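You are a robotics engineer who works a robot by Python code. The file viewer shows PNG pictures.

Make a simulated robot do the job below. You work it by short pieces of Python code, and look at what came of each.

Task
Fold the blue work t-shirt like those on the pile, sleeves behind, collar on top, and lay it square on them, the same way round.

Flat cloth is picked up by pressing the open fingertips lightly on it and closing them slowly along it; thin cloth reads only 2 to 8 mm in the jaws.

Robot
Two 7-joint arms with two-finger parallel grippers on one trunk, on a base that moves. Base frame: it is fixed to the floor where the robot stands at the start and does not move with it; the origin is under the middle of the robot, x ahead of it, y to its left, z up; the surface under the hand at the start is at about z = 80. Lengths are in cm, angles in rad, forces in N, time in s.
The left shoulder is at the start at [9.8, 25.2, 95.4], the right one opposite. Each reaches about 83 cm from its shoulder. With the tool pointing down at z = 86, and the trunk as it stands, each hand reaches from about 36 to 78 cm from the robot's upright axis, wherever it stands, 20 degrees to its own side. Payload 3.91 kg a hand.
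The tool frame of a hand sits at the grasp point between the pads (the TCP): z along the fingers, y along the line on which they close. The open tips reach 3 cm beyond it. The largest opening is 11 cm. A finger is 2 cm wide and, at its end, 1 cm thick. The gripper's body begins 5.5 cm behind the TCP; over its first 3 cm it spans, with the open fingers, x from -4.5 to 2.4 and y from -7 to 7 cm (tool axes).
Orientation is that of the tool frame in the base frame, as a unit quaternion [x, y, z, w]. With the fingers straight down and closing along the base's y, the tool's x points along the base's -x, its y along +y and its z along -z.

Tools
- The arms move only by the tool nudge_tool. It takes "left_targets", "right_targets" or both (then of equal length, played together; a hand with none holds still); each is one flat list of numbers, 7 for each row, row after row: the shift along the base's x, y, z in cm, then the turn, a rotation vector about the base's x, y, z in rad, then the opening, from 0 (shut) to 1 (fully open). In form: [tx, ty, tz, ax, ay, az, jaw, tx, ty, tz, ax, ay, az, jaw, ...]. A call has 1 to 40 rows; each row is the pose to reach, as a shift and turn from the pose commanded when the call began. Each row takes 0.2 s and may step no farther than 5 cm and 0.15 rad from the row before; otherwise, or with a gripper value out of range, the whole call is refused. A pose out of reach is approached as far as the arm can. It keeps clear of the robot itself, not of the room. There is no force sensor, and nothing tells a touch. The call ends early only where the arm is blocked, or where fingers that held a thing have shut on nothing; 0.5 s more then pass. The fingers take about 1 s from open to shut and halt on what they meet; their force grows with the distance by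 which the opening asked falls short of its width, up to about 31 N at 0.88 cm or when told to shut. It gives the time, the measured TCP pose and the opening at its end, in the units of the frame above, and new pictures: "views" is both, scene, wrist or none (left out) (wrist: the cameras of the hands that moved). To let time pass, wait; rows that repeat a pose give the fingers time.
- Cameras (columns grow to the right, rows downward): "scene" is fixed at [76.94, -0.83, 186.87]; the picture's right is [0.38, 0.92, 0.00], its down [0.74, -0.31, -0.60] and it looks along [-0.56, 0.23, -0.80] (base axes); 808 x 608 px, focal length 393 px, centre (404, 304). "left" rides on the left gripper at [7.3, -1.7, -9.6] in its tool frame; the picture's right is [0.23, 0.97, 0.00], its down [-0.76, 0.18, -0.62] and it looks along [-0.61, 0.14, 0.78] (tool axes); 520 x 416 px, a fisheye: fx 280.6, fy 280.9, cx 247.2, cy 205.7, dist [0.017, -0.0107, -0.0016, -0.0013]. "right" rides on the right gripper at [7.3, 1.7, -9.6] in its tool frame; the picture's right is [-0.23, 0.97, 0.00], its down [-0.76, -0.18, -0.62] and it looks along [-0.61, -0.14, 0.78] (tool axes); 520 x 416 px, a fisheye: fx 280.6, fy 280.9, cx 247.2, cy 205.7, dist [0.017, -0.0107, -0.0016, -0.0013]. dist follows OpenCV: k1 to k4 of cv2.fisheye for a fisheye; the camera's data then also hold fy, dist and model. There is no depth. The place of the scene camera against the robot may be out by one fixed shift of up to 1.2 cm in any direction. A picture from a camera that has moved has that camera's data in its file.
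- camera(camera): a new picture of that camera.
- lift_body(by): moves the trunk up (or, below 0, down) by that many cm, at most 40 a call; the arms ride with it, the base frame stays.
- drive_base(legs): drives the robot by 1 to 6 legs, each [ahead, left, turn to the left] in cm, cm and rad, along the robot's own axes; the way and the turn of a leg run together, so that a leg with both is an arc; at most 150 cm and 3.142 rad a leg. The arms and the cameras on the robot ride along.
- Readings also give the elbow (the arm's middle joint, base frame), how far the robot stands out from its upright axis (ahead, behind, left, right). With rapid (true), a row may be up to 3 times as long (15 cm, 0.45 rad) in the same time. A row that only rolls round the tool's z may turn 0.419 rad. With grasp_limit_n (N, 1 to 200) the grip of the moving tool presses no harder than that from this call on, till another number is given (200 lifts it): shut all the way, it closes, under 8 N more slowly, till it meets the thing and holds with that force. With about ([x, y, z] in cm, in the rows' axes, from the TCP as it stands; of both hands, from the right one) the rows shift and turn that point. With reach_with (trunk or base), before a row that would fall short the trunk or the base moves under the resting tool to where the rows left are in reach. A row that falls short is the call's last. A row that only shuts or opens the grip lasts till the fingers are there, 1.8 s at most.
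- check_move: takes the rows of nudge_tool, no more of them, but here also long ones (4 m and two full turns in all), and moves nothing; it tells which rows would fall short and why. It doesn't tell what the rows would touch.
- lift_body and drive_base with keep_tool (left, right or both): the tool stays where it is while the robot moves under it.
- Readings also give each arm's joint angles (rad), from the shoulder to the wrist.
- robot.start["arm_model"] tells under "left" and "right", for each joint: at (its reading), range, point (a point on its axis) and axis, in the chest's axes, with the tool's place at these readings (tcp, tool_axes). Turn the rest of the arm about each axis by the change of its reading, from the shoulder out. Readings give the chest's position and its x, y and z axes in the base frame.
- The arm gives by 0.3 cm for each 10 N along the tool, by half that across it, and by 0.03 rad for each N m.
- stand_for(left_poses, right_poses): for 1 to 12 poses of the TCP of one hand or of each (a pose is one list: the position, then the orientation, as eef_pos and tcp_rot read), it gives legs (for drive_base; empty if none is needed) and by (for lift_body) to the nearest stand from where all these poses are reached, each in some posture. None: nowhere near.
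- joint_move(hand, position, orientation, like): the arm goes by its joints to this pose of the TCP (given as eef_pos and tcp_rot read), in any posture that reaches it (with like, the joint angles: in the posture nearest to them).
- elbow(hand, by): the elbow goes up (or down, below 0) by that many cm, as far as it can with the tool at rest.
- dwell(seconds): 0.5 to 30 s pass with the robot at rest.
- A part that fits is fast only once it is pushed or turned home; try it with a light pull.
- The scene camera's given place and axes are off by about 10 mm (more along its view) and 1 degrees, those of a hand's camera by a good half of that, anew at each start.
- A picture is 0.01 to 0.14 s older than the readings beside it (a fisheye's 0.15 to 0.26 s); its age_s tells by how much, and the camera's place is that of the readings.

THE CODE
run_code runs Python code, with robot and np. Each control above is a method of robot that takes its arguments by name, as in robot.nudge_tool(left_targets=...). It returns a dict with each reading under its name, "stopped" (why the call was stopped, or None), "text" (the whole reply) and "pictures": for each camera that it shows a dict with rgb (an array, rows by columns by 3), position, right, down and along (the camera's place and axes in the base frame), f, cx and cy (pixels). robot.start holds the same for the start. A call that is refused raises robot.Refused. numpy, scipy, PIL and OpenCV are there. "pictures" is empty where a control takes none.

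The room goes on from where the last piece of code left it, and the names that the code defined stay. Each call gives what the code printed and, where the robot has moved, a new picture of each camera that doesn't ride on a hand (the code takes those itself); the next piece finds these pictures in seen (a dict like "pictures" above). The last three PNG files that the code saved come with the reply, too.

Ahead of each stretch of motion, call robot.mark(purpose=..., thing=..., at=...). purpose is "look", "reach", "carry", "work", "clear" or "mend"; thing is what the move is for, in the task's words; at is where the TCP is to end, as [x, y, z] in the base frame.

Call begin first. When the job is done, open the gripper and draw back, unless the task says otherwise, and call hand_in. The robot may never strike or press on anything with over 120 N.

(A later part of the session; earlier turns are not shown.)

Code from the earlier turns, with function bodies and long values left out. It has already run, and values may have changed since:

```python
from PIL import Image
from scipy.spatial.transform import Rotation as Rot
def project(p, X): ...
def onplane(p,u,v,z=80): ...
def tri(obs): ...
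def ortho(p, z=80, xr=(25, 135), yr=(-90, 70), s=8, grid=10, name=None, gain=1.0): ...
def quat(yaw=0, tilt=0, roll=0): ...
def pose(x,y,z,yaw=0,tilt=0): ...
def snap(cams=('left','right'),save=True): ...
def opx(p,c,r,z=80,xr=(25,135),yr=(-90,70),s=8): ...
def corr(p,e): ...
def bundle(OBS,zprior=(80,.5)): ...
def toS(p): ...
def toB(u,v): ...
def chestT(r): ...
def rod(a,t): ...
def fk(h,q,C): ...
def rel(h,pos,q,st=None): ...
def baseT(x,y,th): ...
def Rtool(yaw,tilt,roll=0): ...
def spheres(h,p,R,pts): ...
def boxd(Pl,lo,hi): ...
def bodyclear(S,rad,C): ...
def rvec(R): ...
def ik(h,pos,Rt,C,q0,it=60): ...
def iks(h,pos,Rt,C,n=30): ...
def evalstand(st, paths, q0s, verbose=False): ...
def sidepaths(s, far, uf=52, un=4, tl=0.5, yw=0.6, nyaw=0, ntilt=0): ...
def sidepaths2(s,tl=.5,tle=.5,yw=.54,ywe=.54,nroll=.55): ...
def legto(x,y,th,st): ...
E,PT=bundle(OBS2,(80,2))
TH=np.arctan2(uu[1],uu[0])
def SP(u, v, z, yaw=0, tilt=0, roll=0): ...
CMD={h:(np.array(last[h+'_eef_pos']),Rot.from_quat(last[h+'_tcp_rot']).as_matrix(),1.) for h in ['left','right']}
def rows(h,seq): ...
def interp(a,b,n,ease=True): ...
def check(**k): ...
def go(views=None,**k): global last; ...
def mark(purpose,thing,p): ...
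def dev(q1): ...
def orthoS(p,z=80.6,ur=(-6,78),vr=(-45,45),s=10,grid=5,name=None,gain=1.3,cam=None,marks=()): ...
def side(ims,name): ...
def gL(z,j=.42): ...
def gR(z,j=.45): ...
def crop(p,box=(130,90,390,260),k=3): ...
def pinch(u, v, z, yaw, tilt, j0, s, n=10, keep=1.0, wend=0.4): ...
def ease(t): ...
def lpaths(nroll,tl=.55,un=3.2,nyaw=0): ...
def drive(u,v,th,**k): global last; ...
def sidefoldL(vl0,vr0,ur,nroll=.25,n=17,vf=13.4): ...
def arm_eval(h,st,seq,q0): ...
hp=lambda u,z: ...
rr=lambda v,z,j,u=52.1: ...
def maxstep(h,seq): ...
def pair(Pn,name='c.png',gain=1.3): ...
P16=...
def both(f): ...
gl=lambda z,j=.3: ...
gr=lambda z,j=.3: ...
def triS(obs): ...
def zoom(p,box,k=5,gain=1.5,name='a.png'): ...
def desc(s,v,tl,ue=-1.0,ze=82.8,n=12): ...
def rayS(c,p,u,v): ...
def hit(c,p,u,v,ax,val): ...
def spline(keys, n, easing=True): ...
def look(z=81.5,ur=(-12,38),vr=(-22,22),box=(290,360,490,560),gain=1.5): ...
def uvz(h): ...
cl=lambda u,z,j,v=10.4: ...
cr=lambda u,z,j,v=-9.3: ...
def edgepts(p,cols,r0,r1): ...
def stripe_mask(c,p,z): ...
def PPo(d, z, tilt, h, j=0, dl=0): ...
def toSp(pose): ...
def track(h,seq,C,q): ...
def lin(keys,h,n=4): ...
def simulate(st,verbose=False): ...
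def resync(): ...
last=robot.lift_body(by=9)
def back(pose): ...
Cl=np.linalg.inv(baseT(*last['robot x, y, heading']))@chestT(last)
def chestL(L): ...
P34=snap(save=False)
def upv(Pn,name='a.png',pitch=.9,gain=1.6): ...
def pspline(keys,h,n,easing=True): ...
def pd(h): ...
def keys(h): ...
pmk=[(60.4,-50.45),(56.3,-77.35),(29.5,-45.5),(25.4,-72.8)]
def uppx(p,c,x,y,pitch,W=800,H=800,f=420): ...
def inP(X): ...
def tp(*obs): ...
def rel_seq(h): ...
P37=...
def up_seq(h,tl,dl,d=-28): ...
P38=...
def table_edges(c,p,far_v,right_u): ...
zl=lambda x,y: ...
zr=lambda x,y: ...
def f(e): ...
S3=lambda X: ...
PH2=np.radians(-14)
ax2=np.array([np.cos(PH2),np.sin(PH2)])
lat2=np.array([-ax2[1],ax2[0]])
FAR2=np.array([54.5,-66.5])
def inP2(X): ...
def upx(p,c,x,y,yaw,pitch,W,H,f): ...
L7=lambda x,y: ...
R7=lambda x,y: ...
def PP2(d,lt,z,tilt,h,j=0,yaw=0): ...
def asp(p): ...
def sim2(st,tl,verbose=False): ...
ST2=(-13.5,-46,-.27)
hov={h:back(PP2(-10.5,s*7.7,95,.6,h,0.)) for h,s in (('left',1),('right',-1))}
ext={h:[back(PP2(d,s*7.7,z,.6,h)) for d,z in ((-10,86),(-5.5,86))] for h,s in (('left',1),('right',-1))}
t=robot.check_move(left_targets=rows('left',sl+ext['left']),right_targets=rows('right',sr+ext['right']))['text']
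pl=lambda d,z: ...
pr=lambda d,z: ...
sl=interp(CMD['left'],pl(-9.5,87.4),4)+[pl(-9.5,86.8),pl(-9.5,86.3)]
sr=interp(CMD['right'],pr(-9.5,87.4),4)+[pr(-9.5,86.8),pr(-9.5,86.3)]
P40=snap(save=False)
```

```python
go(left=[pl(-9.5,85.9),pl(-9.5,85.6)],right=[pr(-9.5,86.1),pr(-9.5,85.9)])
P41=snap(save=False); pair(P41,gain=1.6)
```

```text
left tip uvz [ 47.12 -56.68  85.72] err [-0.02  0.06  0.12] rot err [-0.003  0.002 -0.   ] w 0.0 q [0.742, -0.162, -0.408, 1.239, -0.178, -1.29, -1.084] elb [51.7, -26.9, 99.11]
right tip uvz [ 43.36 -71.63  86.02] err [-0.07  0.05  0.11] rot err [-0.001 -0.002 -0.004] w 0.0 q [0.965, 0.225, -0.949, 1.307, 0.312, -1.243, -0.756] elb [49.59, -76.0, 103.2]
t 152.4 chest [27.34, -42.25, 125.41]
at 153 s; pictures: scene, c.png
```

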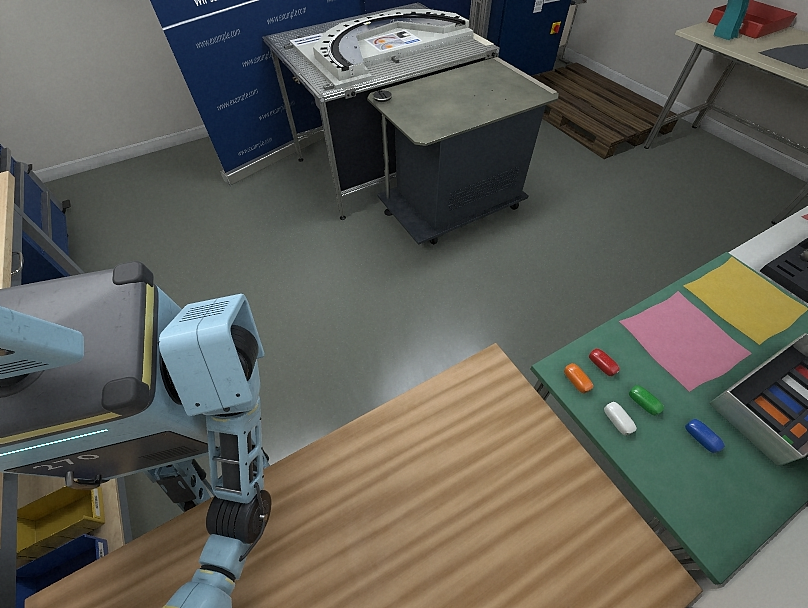

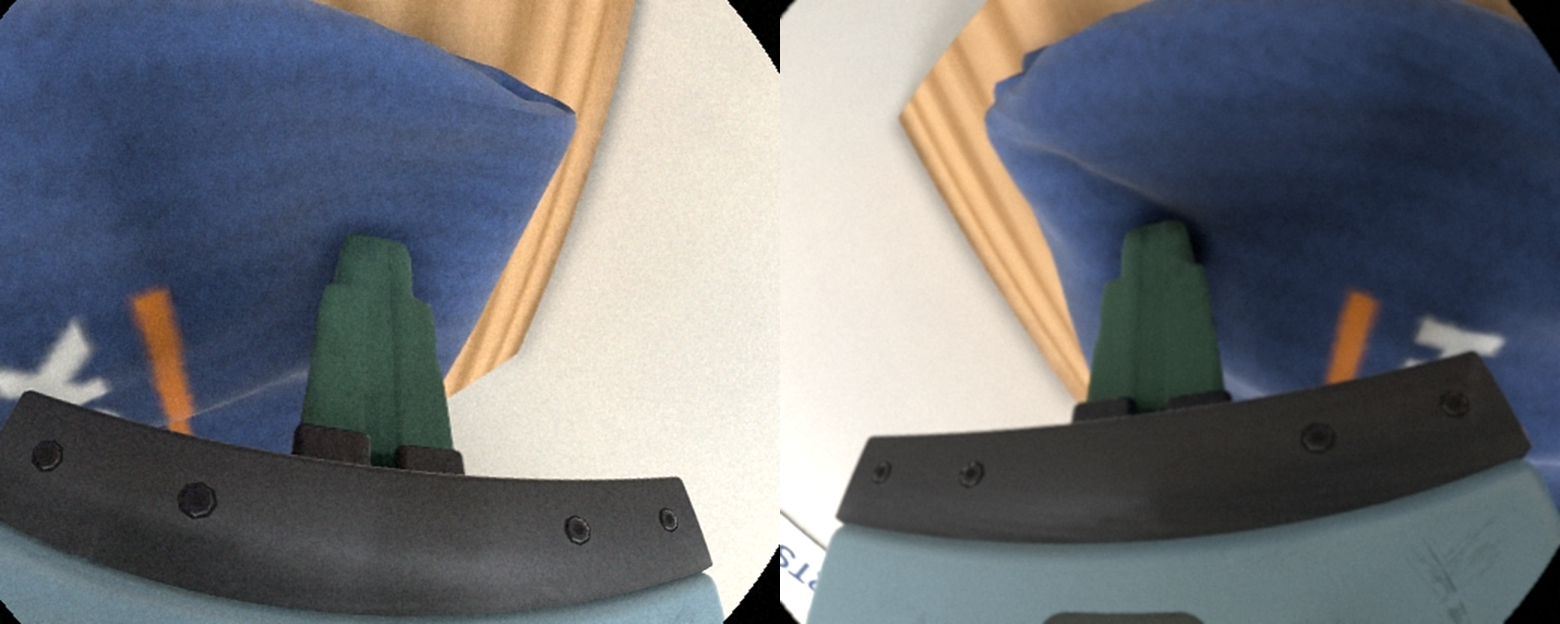

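```python
zl_,zr_=85.35,85.65
sl=[pl(-9.5,zl_)]+interp(pl(-9.5,zl_),pl(-6.8,zl_),6); sr=[pr(-9.5,zr_)]+interp(pr(-9.5,zr_),pr(-6.8,zr_),6)
go(left=sl,right=sr)
P42=snap(save=False); pair(P42,gain=1.6)
side([orthoS(Pn['right'],cam='right',z=82,vr=(-88,-68),ur=(25,72),s=16,gain=2,marks=pmk) for Pn in (P41,P42)]+[orthoS(Pn['left'],cam='left',z=84,vr=(-64,-44),ur=(25,72),s=16,gain=2,marks=pmk) for Pn in (P41,P42)],'b.png')
```

```text
left tip uvz [ 49.63 -57.34  85.56] err [-0.14  0.03  0.21] rot err [-0.002  0.004  0.   ] w 0.0 q [0.829, -0.175, -0.393, 1.086, -0.157, -1.22, -1.084] elb [53.79, -27.51, 101.01]
right tip uvz [ 45.89 -72.21  85.81] err [-0.16  0.1   0.16] rot err [ 0.001  0.002 -0.003] w 0.0 q [1.019, 0.171, -0.941, 1.155, 0.337, -1.176, -0.805] elb [51.09, -74.4, 104.41]
t 154.4 chest [27.3, -42.24, 125.4]
at 155 s; pictures: scene, c.png, b.png
```

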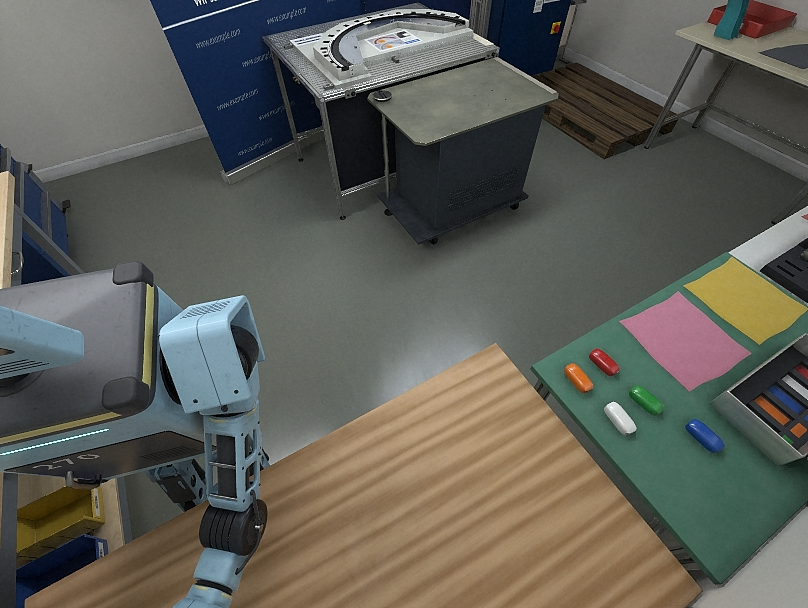

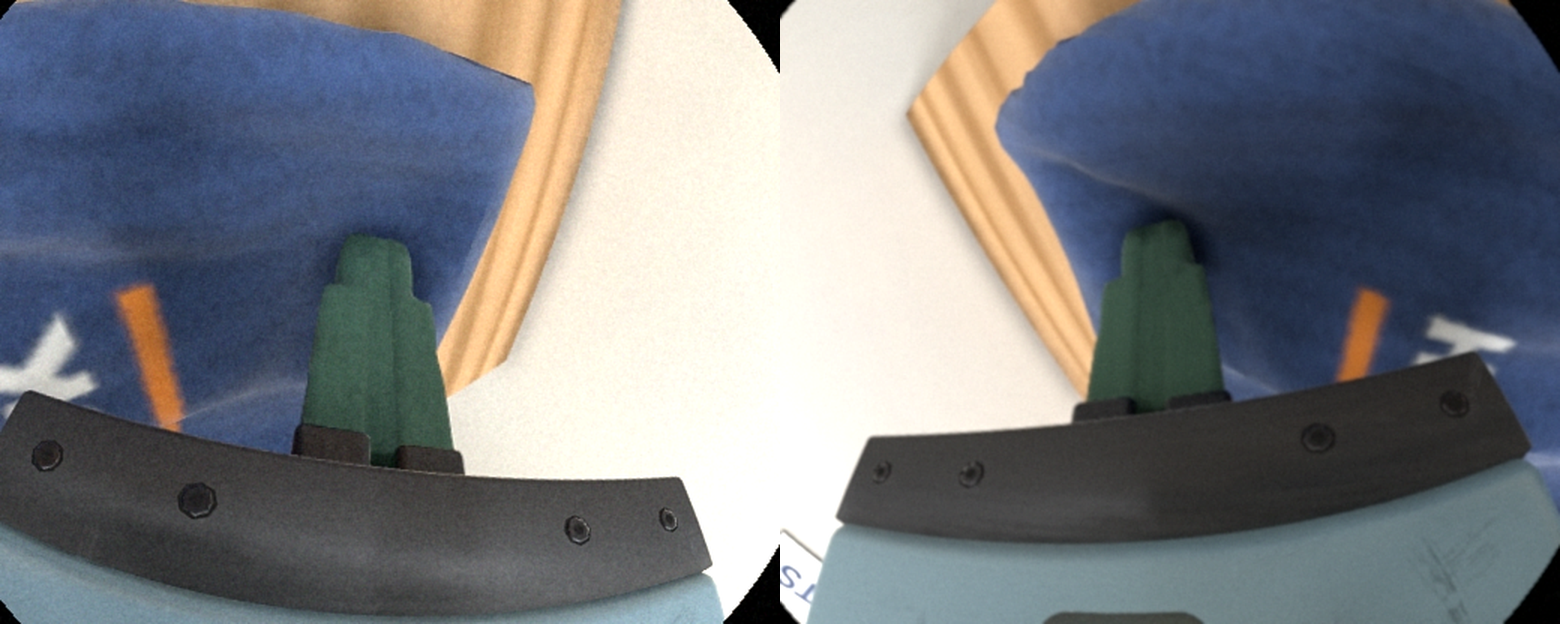

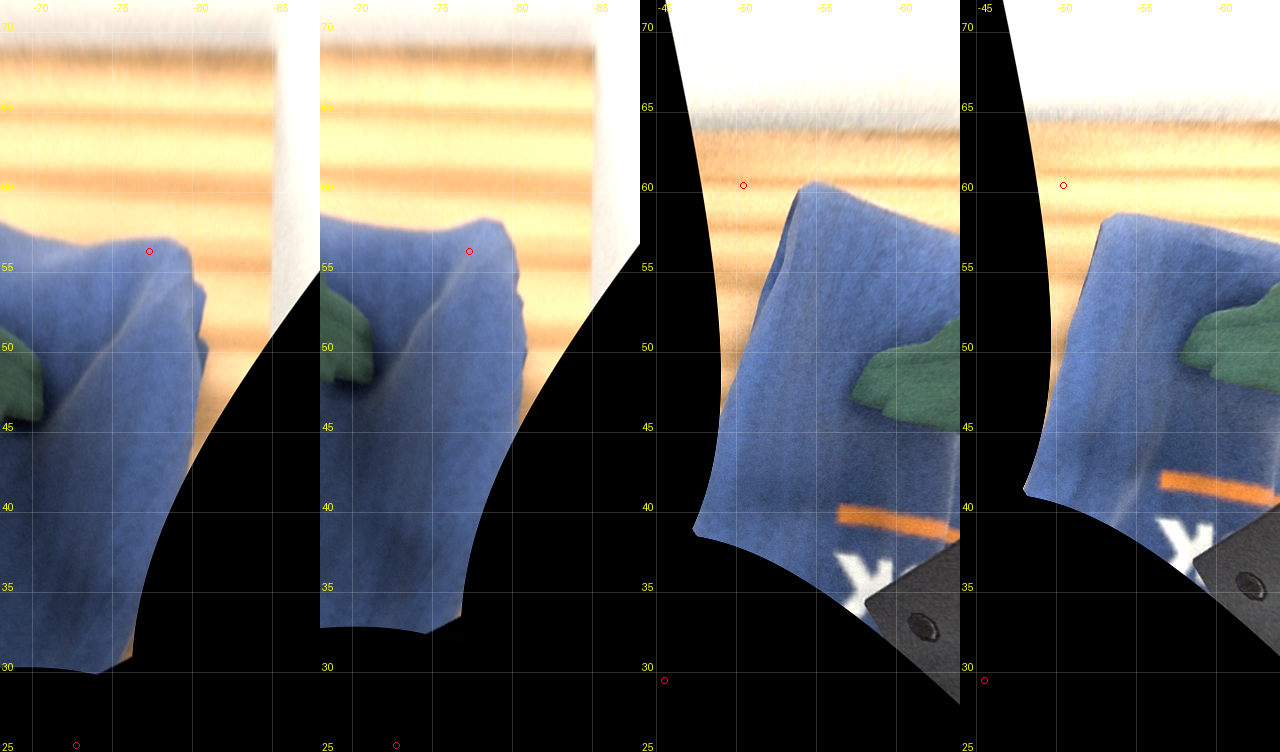

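```python
import inspect
def clearpath(h):
    s=1 if h=='left' else -1
    a=CMD[h]
    up1=(a[0]+[0,0,1.5],a[1],0.0); up2=(a[0]+[0,0,4.5],a[1],0.0); up3=(a[0]+[0,0,8.0],a[1],0.0)
    end=PP2(-24,s*(14 if h=='left' else 12),108,0.72 if h=='left' else 0.65,h,1.0)
    return [up1,up2,up3]+interp(up3,end,8)
SL,SR=clearpath('left'),clearpath('right')
print(maxstep('left',SL),maxstep('right',SR))
check(left=SL,right=SR)
print(SL[-1][0],SR[-1][0])
```

```text
(np.float64(3.72), np.float64(0.019)) (np.float64(3.61), np.float64(0.008))
left hand would fall short: row 11 (row 11: the arm would meet the robot's body; short by 1.4 cm and 0.0 rad; another posture of the arm reaches the last pose; with reach_with the robot looks for a place from which the rows are in reach)
[ 73.80735911 -37.06290685 110.25541719] [ 71.02433207 -62.91404217 110.3882514 ]
at 155 s; pictures: scene
```

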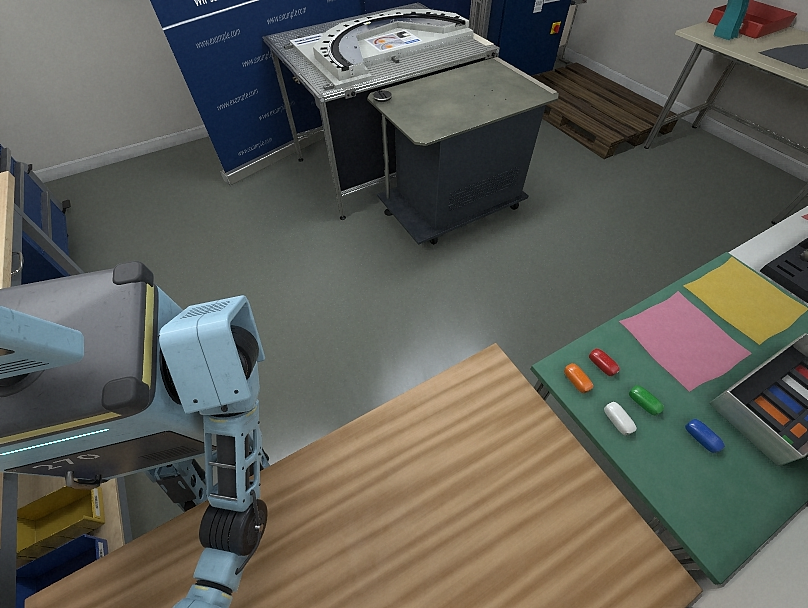

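```python
def clearpath(h,d,lt,z,tilt):
    a=CMD[h]
    up1=(a[0]+[0,0,1.5],a[1],0.0); up2=(a[0]+[0,0,4.5],a[1],0.0); up3=(a[0]+[0,0,8.0],a[1],0.0)
    end=PP2(d,lt,z,tilt,h,1.0)
    return [up1,up2,up3]+interp(up3,end,8)
SL,SR=clearpath('left',-21,15,108,0.72),clearpath('right',-22,-12,108,0.62)
print(maxstep('left',SL),maxstep('right',SR))
check(left=SL,right=SR)
```

```text
(np.float64(3.5), np.float64(0.019)) (np.float64(3.5), np.float64(0.003))
every row is in reach
at 155 s; pictures: scene
```

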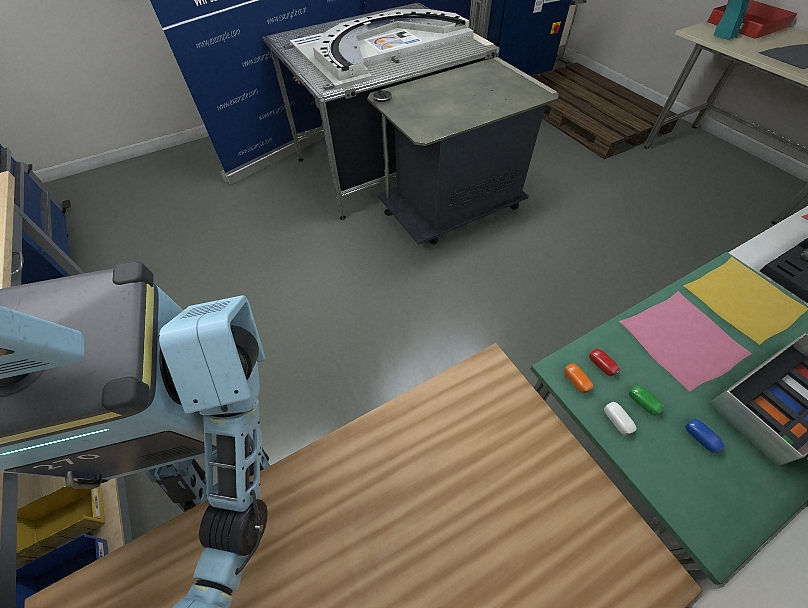

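```python
mark('clear','blue work t-shirt',SR[-1][0])
r=go(left=SL,right=SR)
P43=snap(save=False); pair(P43,'c.png')
pm2=[(57.6,-53),(50.8,-79.6),(27.8,-45.5),(20.5,-72.4)]
side([orthoS(P43[h],cam=h,z=85,ur=(10,76),vr=(-92,-36),s=12,marks=pm2) for h in ('left','right')],'o.png')
```

```text
left tip uvz [ 37.71 -46.81 108.07] err [-0.04  0.05  0.07] rot err [ 0.002  0.002 -0.004] w 10.98 q [0.712, -0.133, -0.346, 2.145, -0.223, -2.014, -1.326] elb [51.29, -25.69, 98.31]
right tip uvz [ 30.23 -72.81 108.1 ] err [-0.03 -0.    0.09] rot err [ 0.001 -0.006  0.001] w 11.02 q [1.136, 0.494, -0.831, 2.121, 0.632, -1.904, -0.567] elb [49.68, -84.9, 109.31]
t 157.3 chest [27.47, -42.25, 125.35]
at 157 s; pictures: scene, c.png, o.png
```

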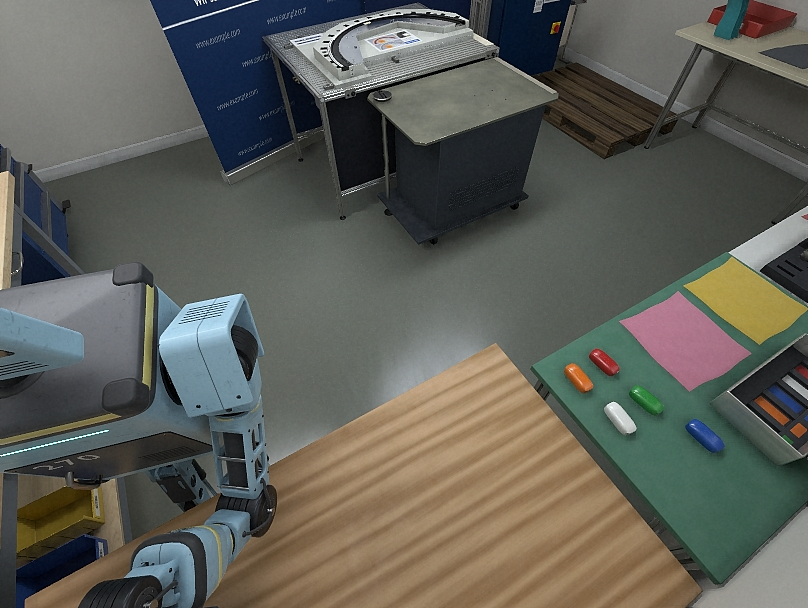

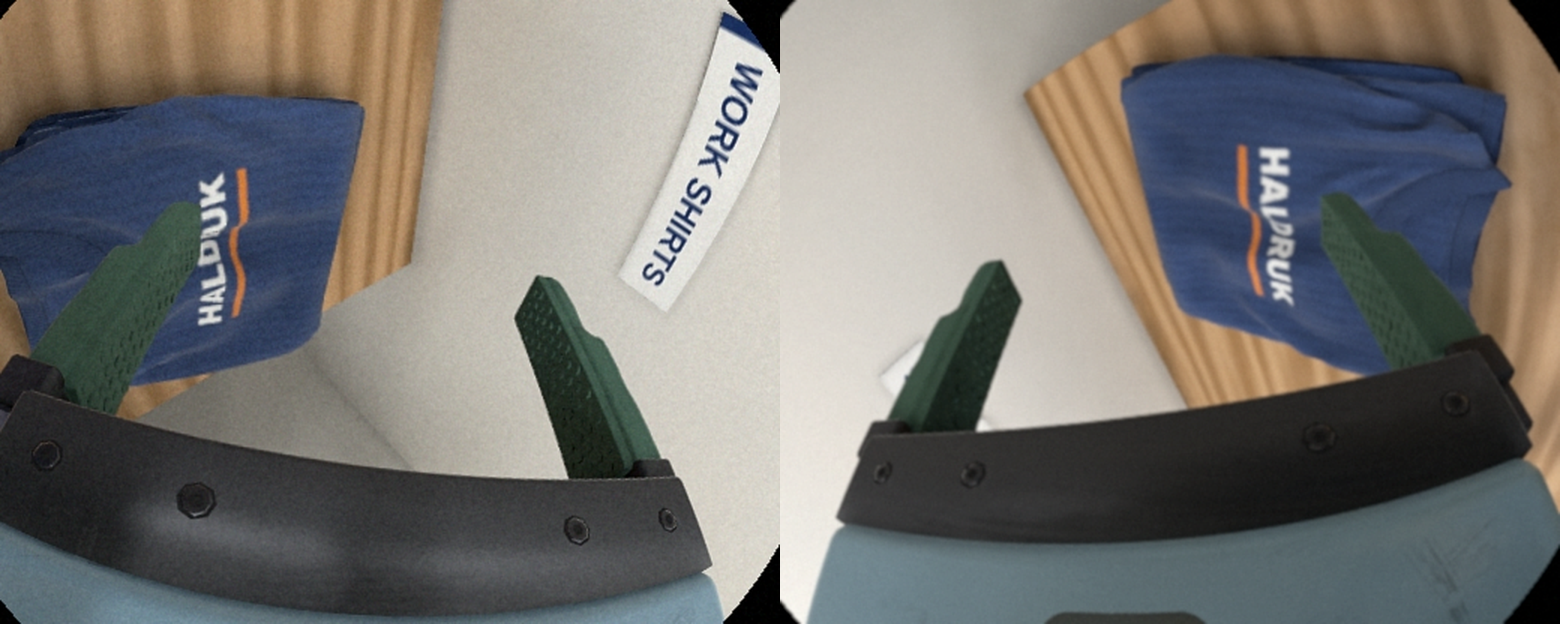

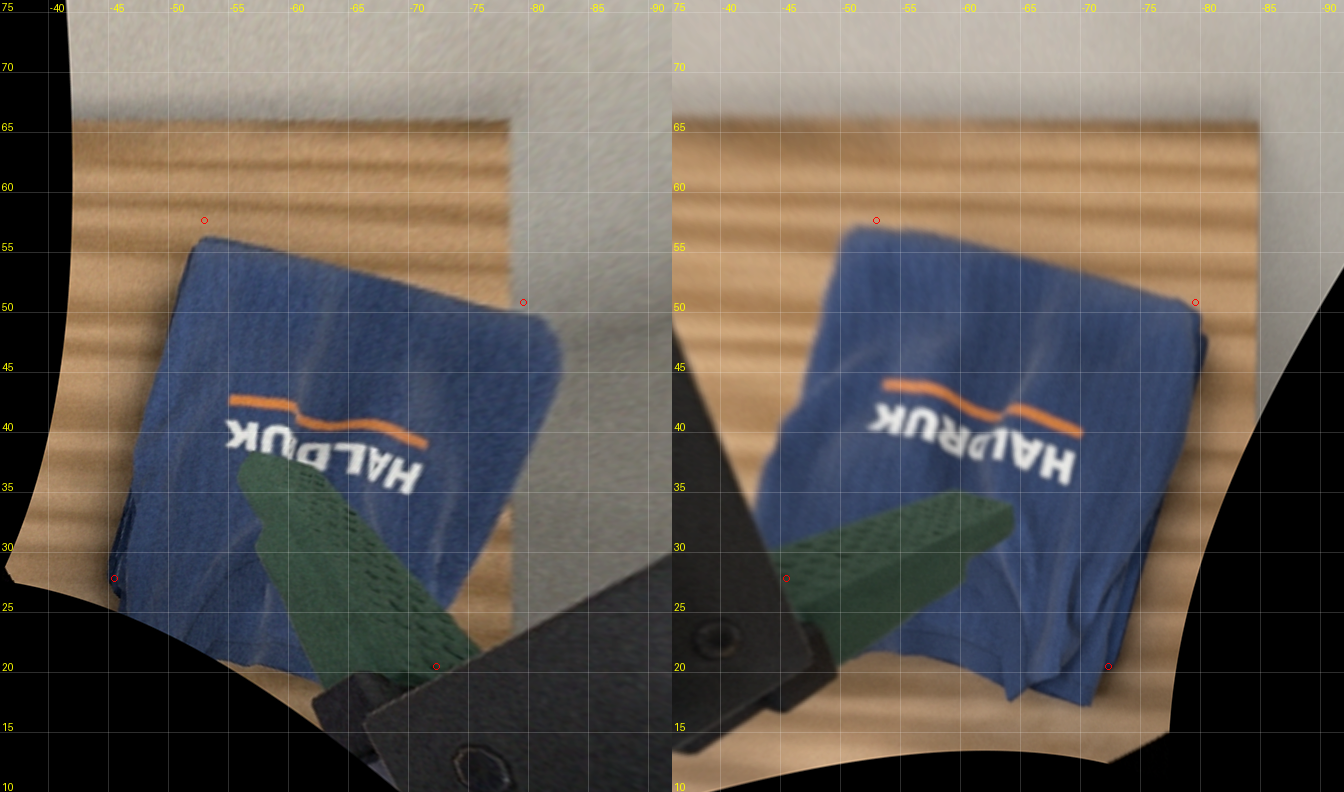

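```python
def crop(p,box,k=4,gain=1.6):
    im=Image.fromarray(np.clip(p['rgb']*gain,0,255).astype(np.uint8)).crop(box)
    return im.resize((im.width*k,im.height*k),Image.LANCZOS)
# average several pictures to cut the grain
def avg(h,n=6):
    ps=[robot.camera(camera=h)['pictures'][h] for _ in range(n)]
    p=dict(ps[0]); p['rgb']=np.mean([q['rgb'].astype(float) for q in ps],0).astype(np.uint8); return p
A43={h:avg(h) for h in ('left','right')}
crop(A43['left'],(0,40,290,280),5).save('a.png')
crop(A43['right'],(200,10,520,270),5).save('b.png')
side([orthoS(A43[h],cam=h,z=80.2,ur=(10,76),vr=(-92,-36),s=12,marks=pmk) for h in ('left','right')],'o.png')
```

```text
at 157 s; pictures: a.png, b.png, o.png
```

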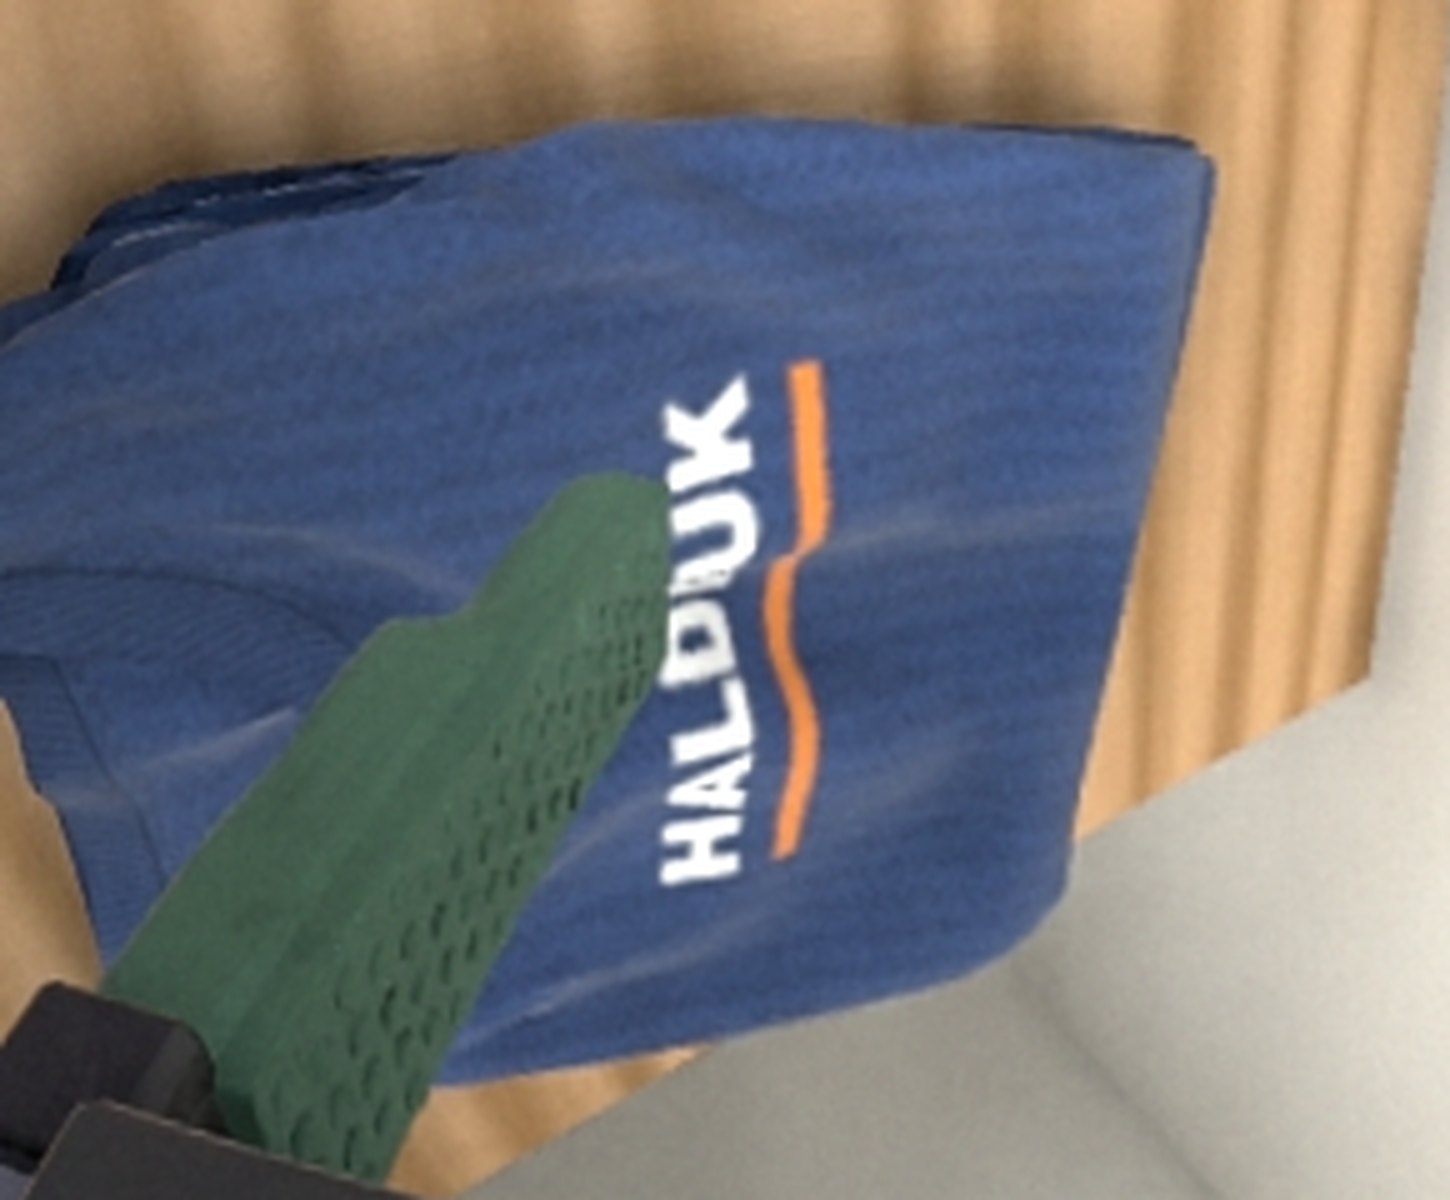

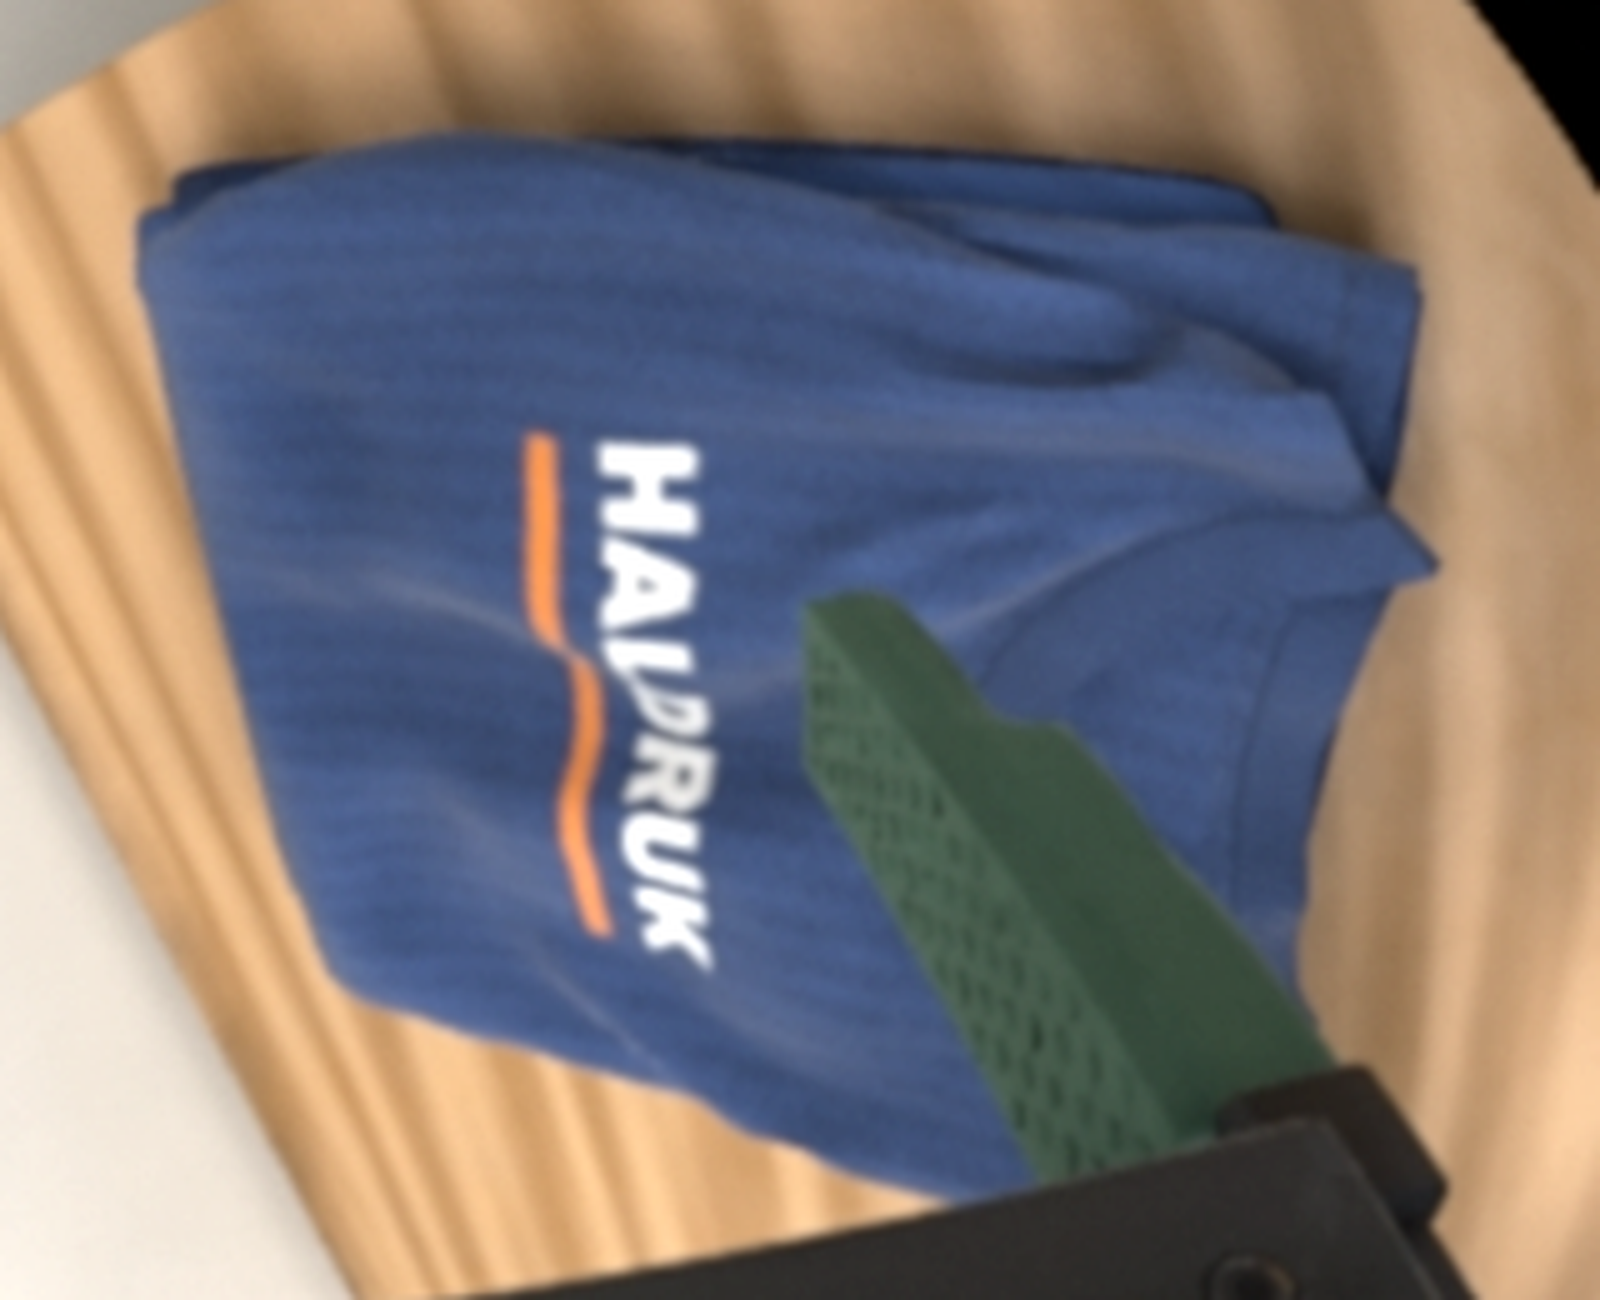

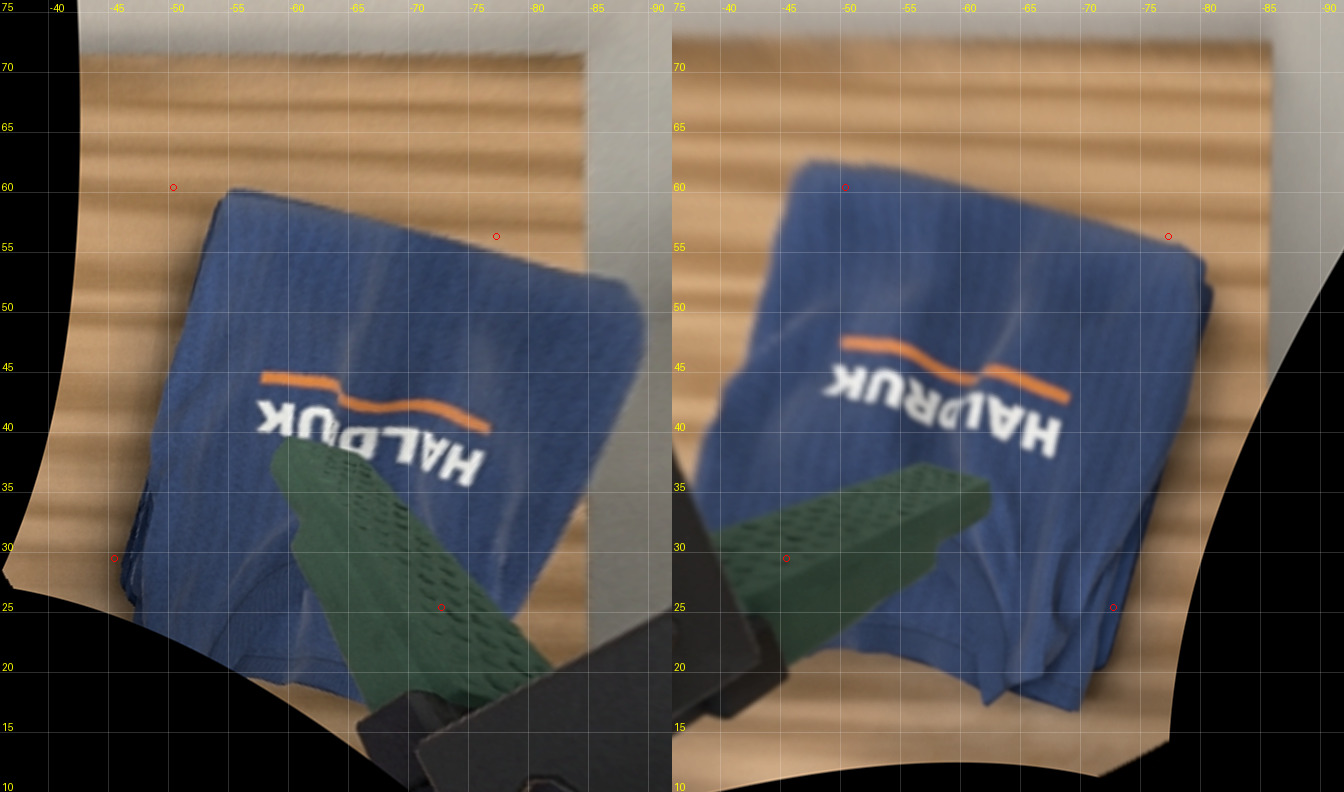

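```python
names=[k for k,v in globals().items() if isinstance(v,dict) and ('left' in v or 'right' in v) and isinstance(v.get('left',v.get('right')),dict) and 'rgb' in v.get('left',v.get('right'))]
for k in names:
    v=globals()[k]
    print(k,{h:(np.round(np.r_[toS(np.array(v[h]['position'])),v[h]['position'][2]],0).tolist()) for h in v if h in('left','right')})
print(E)
```

```text
P {'left': [0.0, 22.0, 122.0], 'right': [-5.0, -18.0, 120.0]}
P0 {'left': [0.0, 22.0, 122.0], 'right': [-5.0, -18.0, 120.0]}
P1 {'left': [0.0, 22.0, 142.0], 'right': [-5.0, -18.0, 140.0]}
P2 {'left': [-14.0, 10.0, 142.0], 'right': [15.0, -17.0, 140.0]}
P3 {'left': [-4.0, -23.0, 100.0], 'right': [42.0, -25.0, 96.0]}
P4 {'left': [-4.0, -23.0, 93.0], 'right': [42.0, -25.0, 89.0]}
P5 {'left': [-4.0, -23.0, 93.0], 'right': [42.0, -25.0, 88.0]}
P6 {'left': [-4.0, -21.0, 93.0], 'right': [43.0, -23.0, 88.0]}
P7 {'left': [-4.0, -4.0, 94.0], 'right': [41.0, -1.0, 90.0]}
P8 {'left': [-4.0, -6.0, 106.0], 'right': [39.0, 0.0, 102.0]}
P9 {'left': [-4.0, 19.0, 106.0], 'right': [40.0, 25.0, 102.0]}
P10 {'left': [-4.0, 21.0, 93.0], 'right': [40.0, 29.0, 88.0]}
P11 {'left': [-4.0, 19.0, 93.0], 'right': [40.0, 28.0, 88.0]}
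P12 {'left': [-4.0, 1.0, 93.0], 'right': [40.0, -3.0, 91.0]}
P13 {'left': [0.0, -2.0, 95.0], 'right': [34.0, -2.0, 112.0]}
P14 {'left': [-4.0, -2.0, 95.0], 'right': [34.0, -2.0, 112.0]}
P15 {'left': [0.0, 15.0, 109.0]}
P16 {'left': [18.0, 2.0, 109.0], 'right': [28.0, -35.0, 112.0]}
P17 {'left': [46.0, 10.0, 99.0], 'right': [36.0, -12.0, 104.0]}
P18 {'left': [51.0, 9.0, 91.0], 'right': [51.0, -9.0, 90.0]}
P19 {'left': [51.0, 8.0, 91.0], 'right': [51.0, -7.0, 90.0]}
P20 {'left': [48.0, 8.0, 94.0], 'right': [48.0, -7.0, 94.0]}
P21 {'left': [29.0, 10.0, 104.0], 'right': [29.0, -8.0, 104.0]}
P22 {'left': [3.0, 10.0, 104.0], 'right': [3.0, -7.0, 104.0]}
P23 {'left': [-12.0, 10.0, 73.0], 'right': [-12.0, -7.0, 73.0]}
P24 {'left': [-15.0, 10.0, 72.0], 'right': [-13.0, -8.0, 73.0]}
P25 {'left': [30.0, 10.0, 108.0], 'right': [29.0, -8.0, 106.0]}
P26 {'left': [33.0, 10.0, 107.0], 'right': [33.0, -8.0, 106.0]}
P27 {'left': [3.0, 10.0, 99.0], 'right': [3.0, -8.0, 97.0]}
P28 {'left': [-13.0, 11.0, 73.0], 'right': [-11.0, -8.0, 73.0]}
P29 {'left': [-15.0, 10.0, 73.0], 'right': [-13.0, -8.0, 73.0]}
P30 {'left': [-23.0, 11.0, 74.0], 'right': [-22.0, -10.0, 74.0]}
P31 {'left': [-22.0, 18.0, 79.0], 'right': [-22.0, -17.0, 79.0]}
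Pn {'left': [-23.0, 11.0, 74.0], 'right': [-22.0, -10.0, 74.0]}
P32 {'left': [-14.0, 18.0, 79.0], 'right': [-14.0, -17.0, 79.0]}
P33 {'left': [6.0, 13.0, 124.0], 'right': [12.0, -21.0, 124.0]}
P34 {'left': [43.0, -44.0, 124.0], 'right': [38.0, -78.0, 124.0]}
P35 {'left': [24.0, -41.0, 99.0], 'right': [19.0, -75.0, 99.0]}
P36 {'left': [18.0, -40.0, 90.0], 'right': [13.0, -74.0, 90.0]}
P37 {'left': [10.0, -39.0, 91.0], 'right': [4.0, -73.0, 91.0]}
P38 {'left': [25.0, -35.0, 118.0], 'right': [20.0, -78.0, 120.0]}
P39 {'left': [40.0, -47.0, 104.0], 'right': [32.0, -76.0, 104.0]}
P40 {'left': [41.0, -48.0, 96.0], 'right': [33.0, -77.0, 96.0]}
P41 {'left': [41.0, -48.0, 95.0], 'right': [33.0, -77.0, 95.0]}
P42 {'left': [43.0, -48.0, 95.0], 'right': [36.0, -77.0, 95.0]}
P43 {'left': [30.0, -37.0, 116.0], 'right': [20.0, -78.0, 117.0]}
A43 {'left': [30.0, -37.0, 116.0], 'right': [20.0, -78.0, 117.0]}
{'scene': array([ 0.32374234,  0.17511497, -0.98218852, -0.00227927, -0.01169764,
        0.0096311 ]), 'left': array([-7.10858731e-02, -5.32338681e-02,  6.75110593e-01,  3.75047477e-03,
       -3.88283835e-04, -3.31203757e-03]), 'right': array([-0.2388323 ,  0.47362231, -0.16122277,  0.00280043, -0.0124568 ,
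       -0.00664993])}
at 157 s; pictures: none, as the robot has not moved
```

```python
from scipy.optimize import least_squares
def refit(c,p,far_v,right_u):
    ed=table_edges(c,p,far_v,right_u); q=corr(p,E[c])
    px=[project(q,np.r_[toB(u,v),80.15][None])[0] for _,u,v in ed]
    def back(q2,uv,z=80.15):
        # solve for the table point that projects to uv
        f=lambda x: project(q2,np.r_[toB(*x),z][None])[0]-uv
        return least_squares(f,[60,-70]).x
    def res(w):
        q2=corr(q,np.r_[w[3:],w[:3]]); r=[]
        for (k,_,_),uv in zip(ed,px):
            x=back(q2,uv); r.append(x[0]-71.6 if k=='far' else x[1]+85.1)
        return np.r_[np.array(r)/.15,w[:3]/.01,w[3:]/.4]
    s=least_squares(res,np.zeros(6),diff_step=None,x_scale=[.01]*3+[.4]*3,jac='3-point',loss='soft_l1')
    print(c,[(k,round(a,1),round(b,1)) for k,a,b in ed],np.round(s.x,3),np.round(s.fun[:-6]*.15,2))
    return corr(q,np.r_[s.x[3:],s.x[:3]])
ims=[]
for nm,Pn_,c in (('P16',P16,'right'),('P34',P34,'right'),('P34',P34,'left')):
    ims.append(orthoS(Pn_[c],cam=c,z=83,ur=(10,76),vr=(-92,-36),s=9,marks=pmk))
side(ims,'o.png')
QL=refit('left',A43['left'],[-50,-58,-66,-74,-82],[58,62,66,69])
QR=refit('right',A43['right'],[-45,-55,-65,-75,-82],[46,52,58,64,69])
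side([orthoS(q,z=83,ur=(10,76),vr=(-92,-36),s=13,marks=list(pmk)+pm2,gain=1.8) for q in (QL,QR)],'o2.png')
```

```text
left [('far', np.float64(71.5), -50), ('far', np.float64(71.5), -58), ('far', np.float64(71.4), -66), ('far', np.float64(71.4), -74), ('far', np.float64(71.5), -82), ('right', 58, np.float64(-84.8)), ('right', 62, np.float64(-84.6)), ('right', 66, np.float64(-84.8)), ('right', 69, np.float64(-84.6))] [-0.003  0.001  0.    -0.001  0.045  0.008] [ 0.03  0.04 -0.08 -0.06  0.07 -0.04  0.07 -0.07  0.05]
right [('far', np.float64(72.8), -45), ('far', np.float64(72.9), -55), ('far', np.float64(72.8), -65), ('far', np.float64(72.5), -75), ('far', np.float64(72.5), -82), ('right', 46, np.float64(-85.6)), ('right', 52, np.float64(-85.8)), ('right', 58, np.float64(-85.9)), ('right', 64, np.float64(-86.0)), ('right', 69, np.float64(-86.1))] [-0.007  0.015 -0.002  0.064  0.029  0.043] [-0.11  0.11  0.08 -0.07 -0.    0.07  0.03  0.   -0.03 -0.08]
at 157 s; pictures: o.png, o2.png
```

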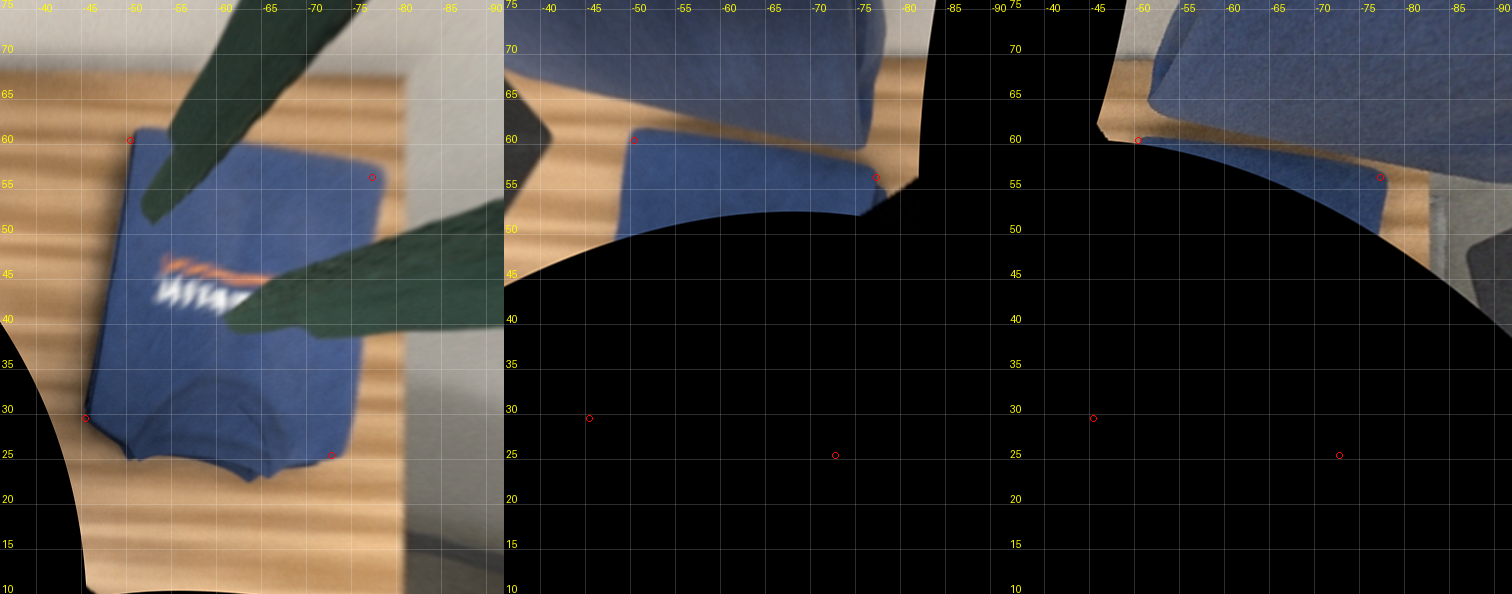

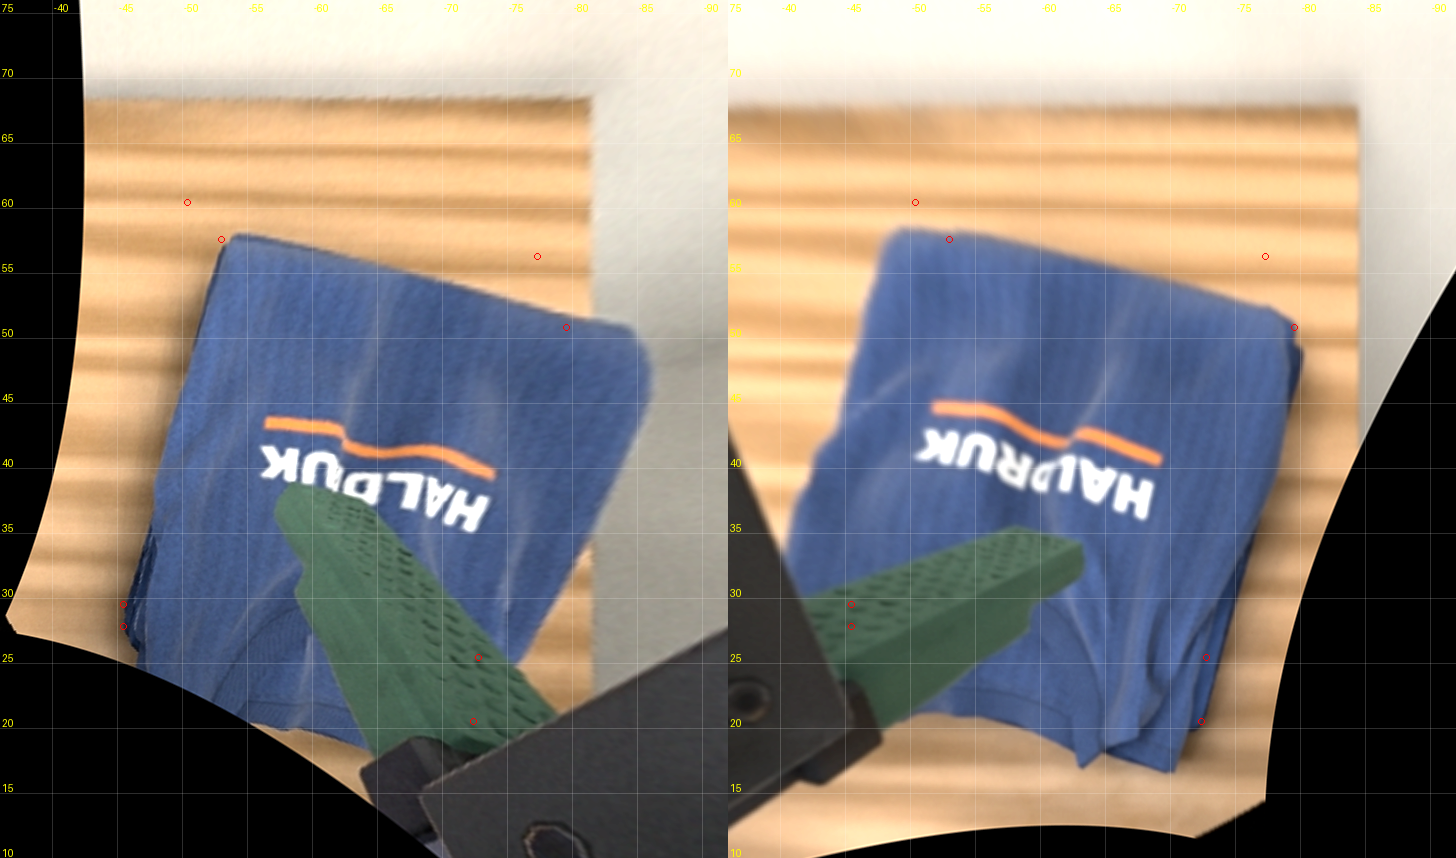

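```python
pair(P37,'a.png',gain=1.6); pair(P38,'b.png',gain=1.6)
Q16=refit('right',P16['right'],[-40,-46,-52,-72,-78,-83],[20,28,34,56,62,68])
side([orthoS(q,z=82,ur=(12,66),vr=(-85,-40),s=16,marks=list(pmk)+pm2,gain=1.9) for q in (Q16,QL)],'o2.png')
print(last['text'])
```

```text
right [('far', np.float64(72.0), -40), ('far', np.float64(71.9), -46), ('far', np.float64(71.9), -52), ('far', np.float64(71.4), -72), ('far', np.float64(71.4), -78), ('far', np.float64(71.1), -83), ('right', 20, np.float64(-85.6)), ('right', 28, np.float64(-85.5)), ('right', 34, np.float64(-85.4)), ('right', 56, np.float64(-85.4)), ('right', 62, np.float64(-85.1)), ('right', 68, np.float64(-85.6))] [-0.009  0.007 -0.004 -0.063 -0.689  0.073] [ 0.02 -0.    0.1  -0.05  0.05 -0.11 -0.13 -0.03  0.09  0.03  0.27 -0.25]
t: 157.3
left_eef_pos: [76.86, -36.36, 110.33]
left_tcp_rot: [0.7, 0.622, 0.234, 0.262]
left_gripper_width: 10.98
left_joint angles: [0.712, -0.133, -0.346, 2.145, -0.223, -2.014, -1.326]
left_elbow: [51.29, -25.69, 98.31]
right_eef_pos: [73.05, -63.15, 110.53]
right_tcp_rot: [-0.634, 0.71, -0.229, 0.206]
right_gripper_width: 11.02
right_joint angles: [1.136, 0.494, -0.831, 2.121, 0.632, -1.904, -0.567]
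right_elbow: [49.68, -84.9, 109.31]
left joints allow a turn about the tool's z of: [1.745, -0.175]
right joints allow a turn about the tool's z of: [3.665, -2.793]
trunk travel left (down, up): [-50.3, 1.1]
robot x, y, heading: [27.87, -42.5, -0.144]
stands out: [54.0, 28.0, 31.0, 46.0]
chest position: [27.47, -42.25, 125.35]
chest axes: [[0.9751, -0.1391, -0.1728], [0.1412, 0.99, -0.0002], [0.1711, -0.0242, 0.985]]
at 157 s; pictures: a.png, b.png, o2.png
```

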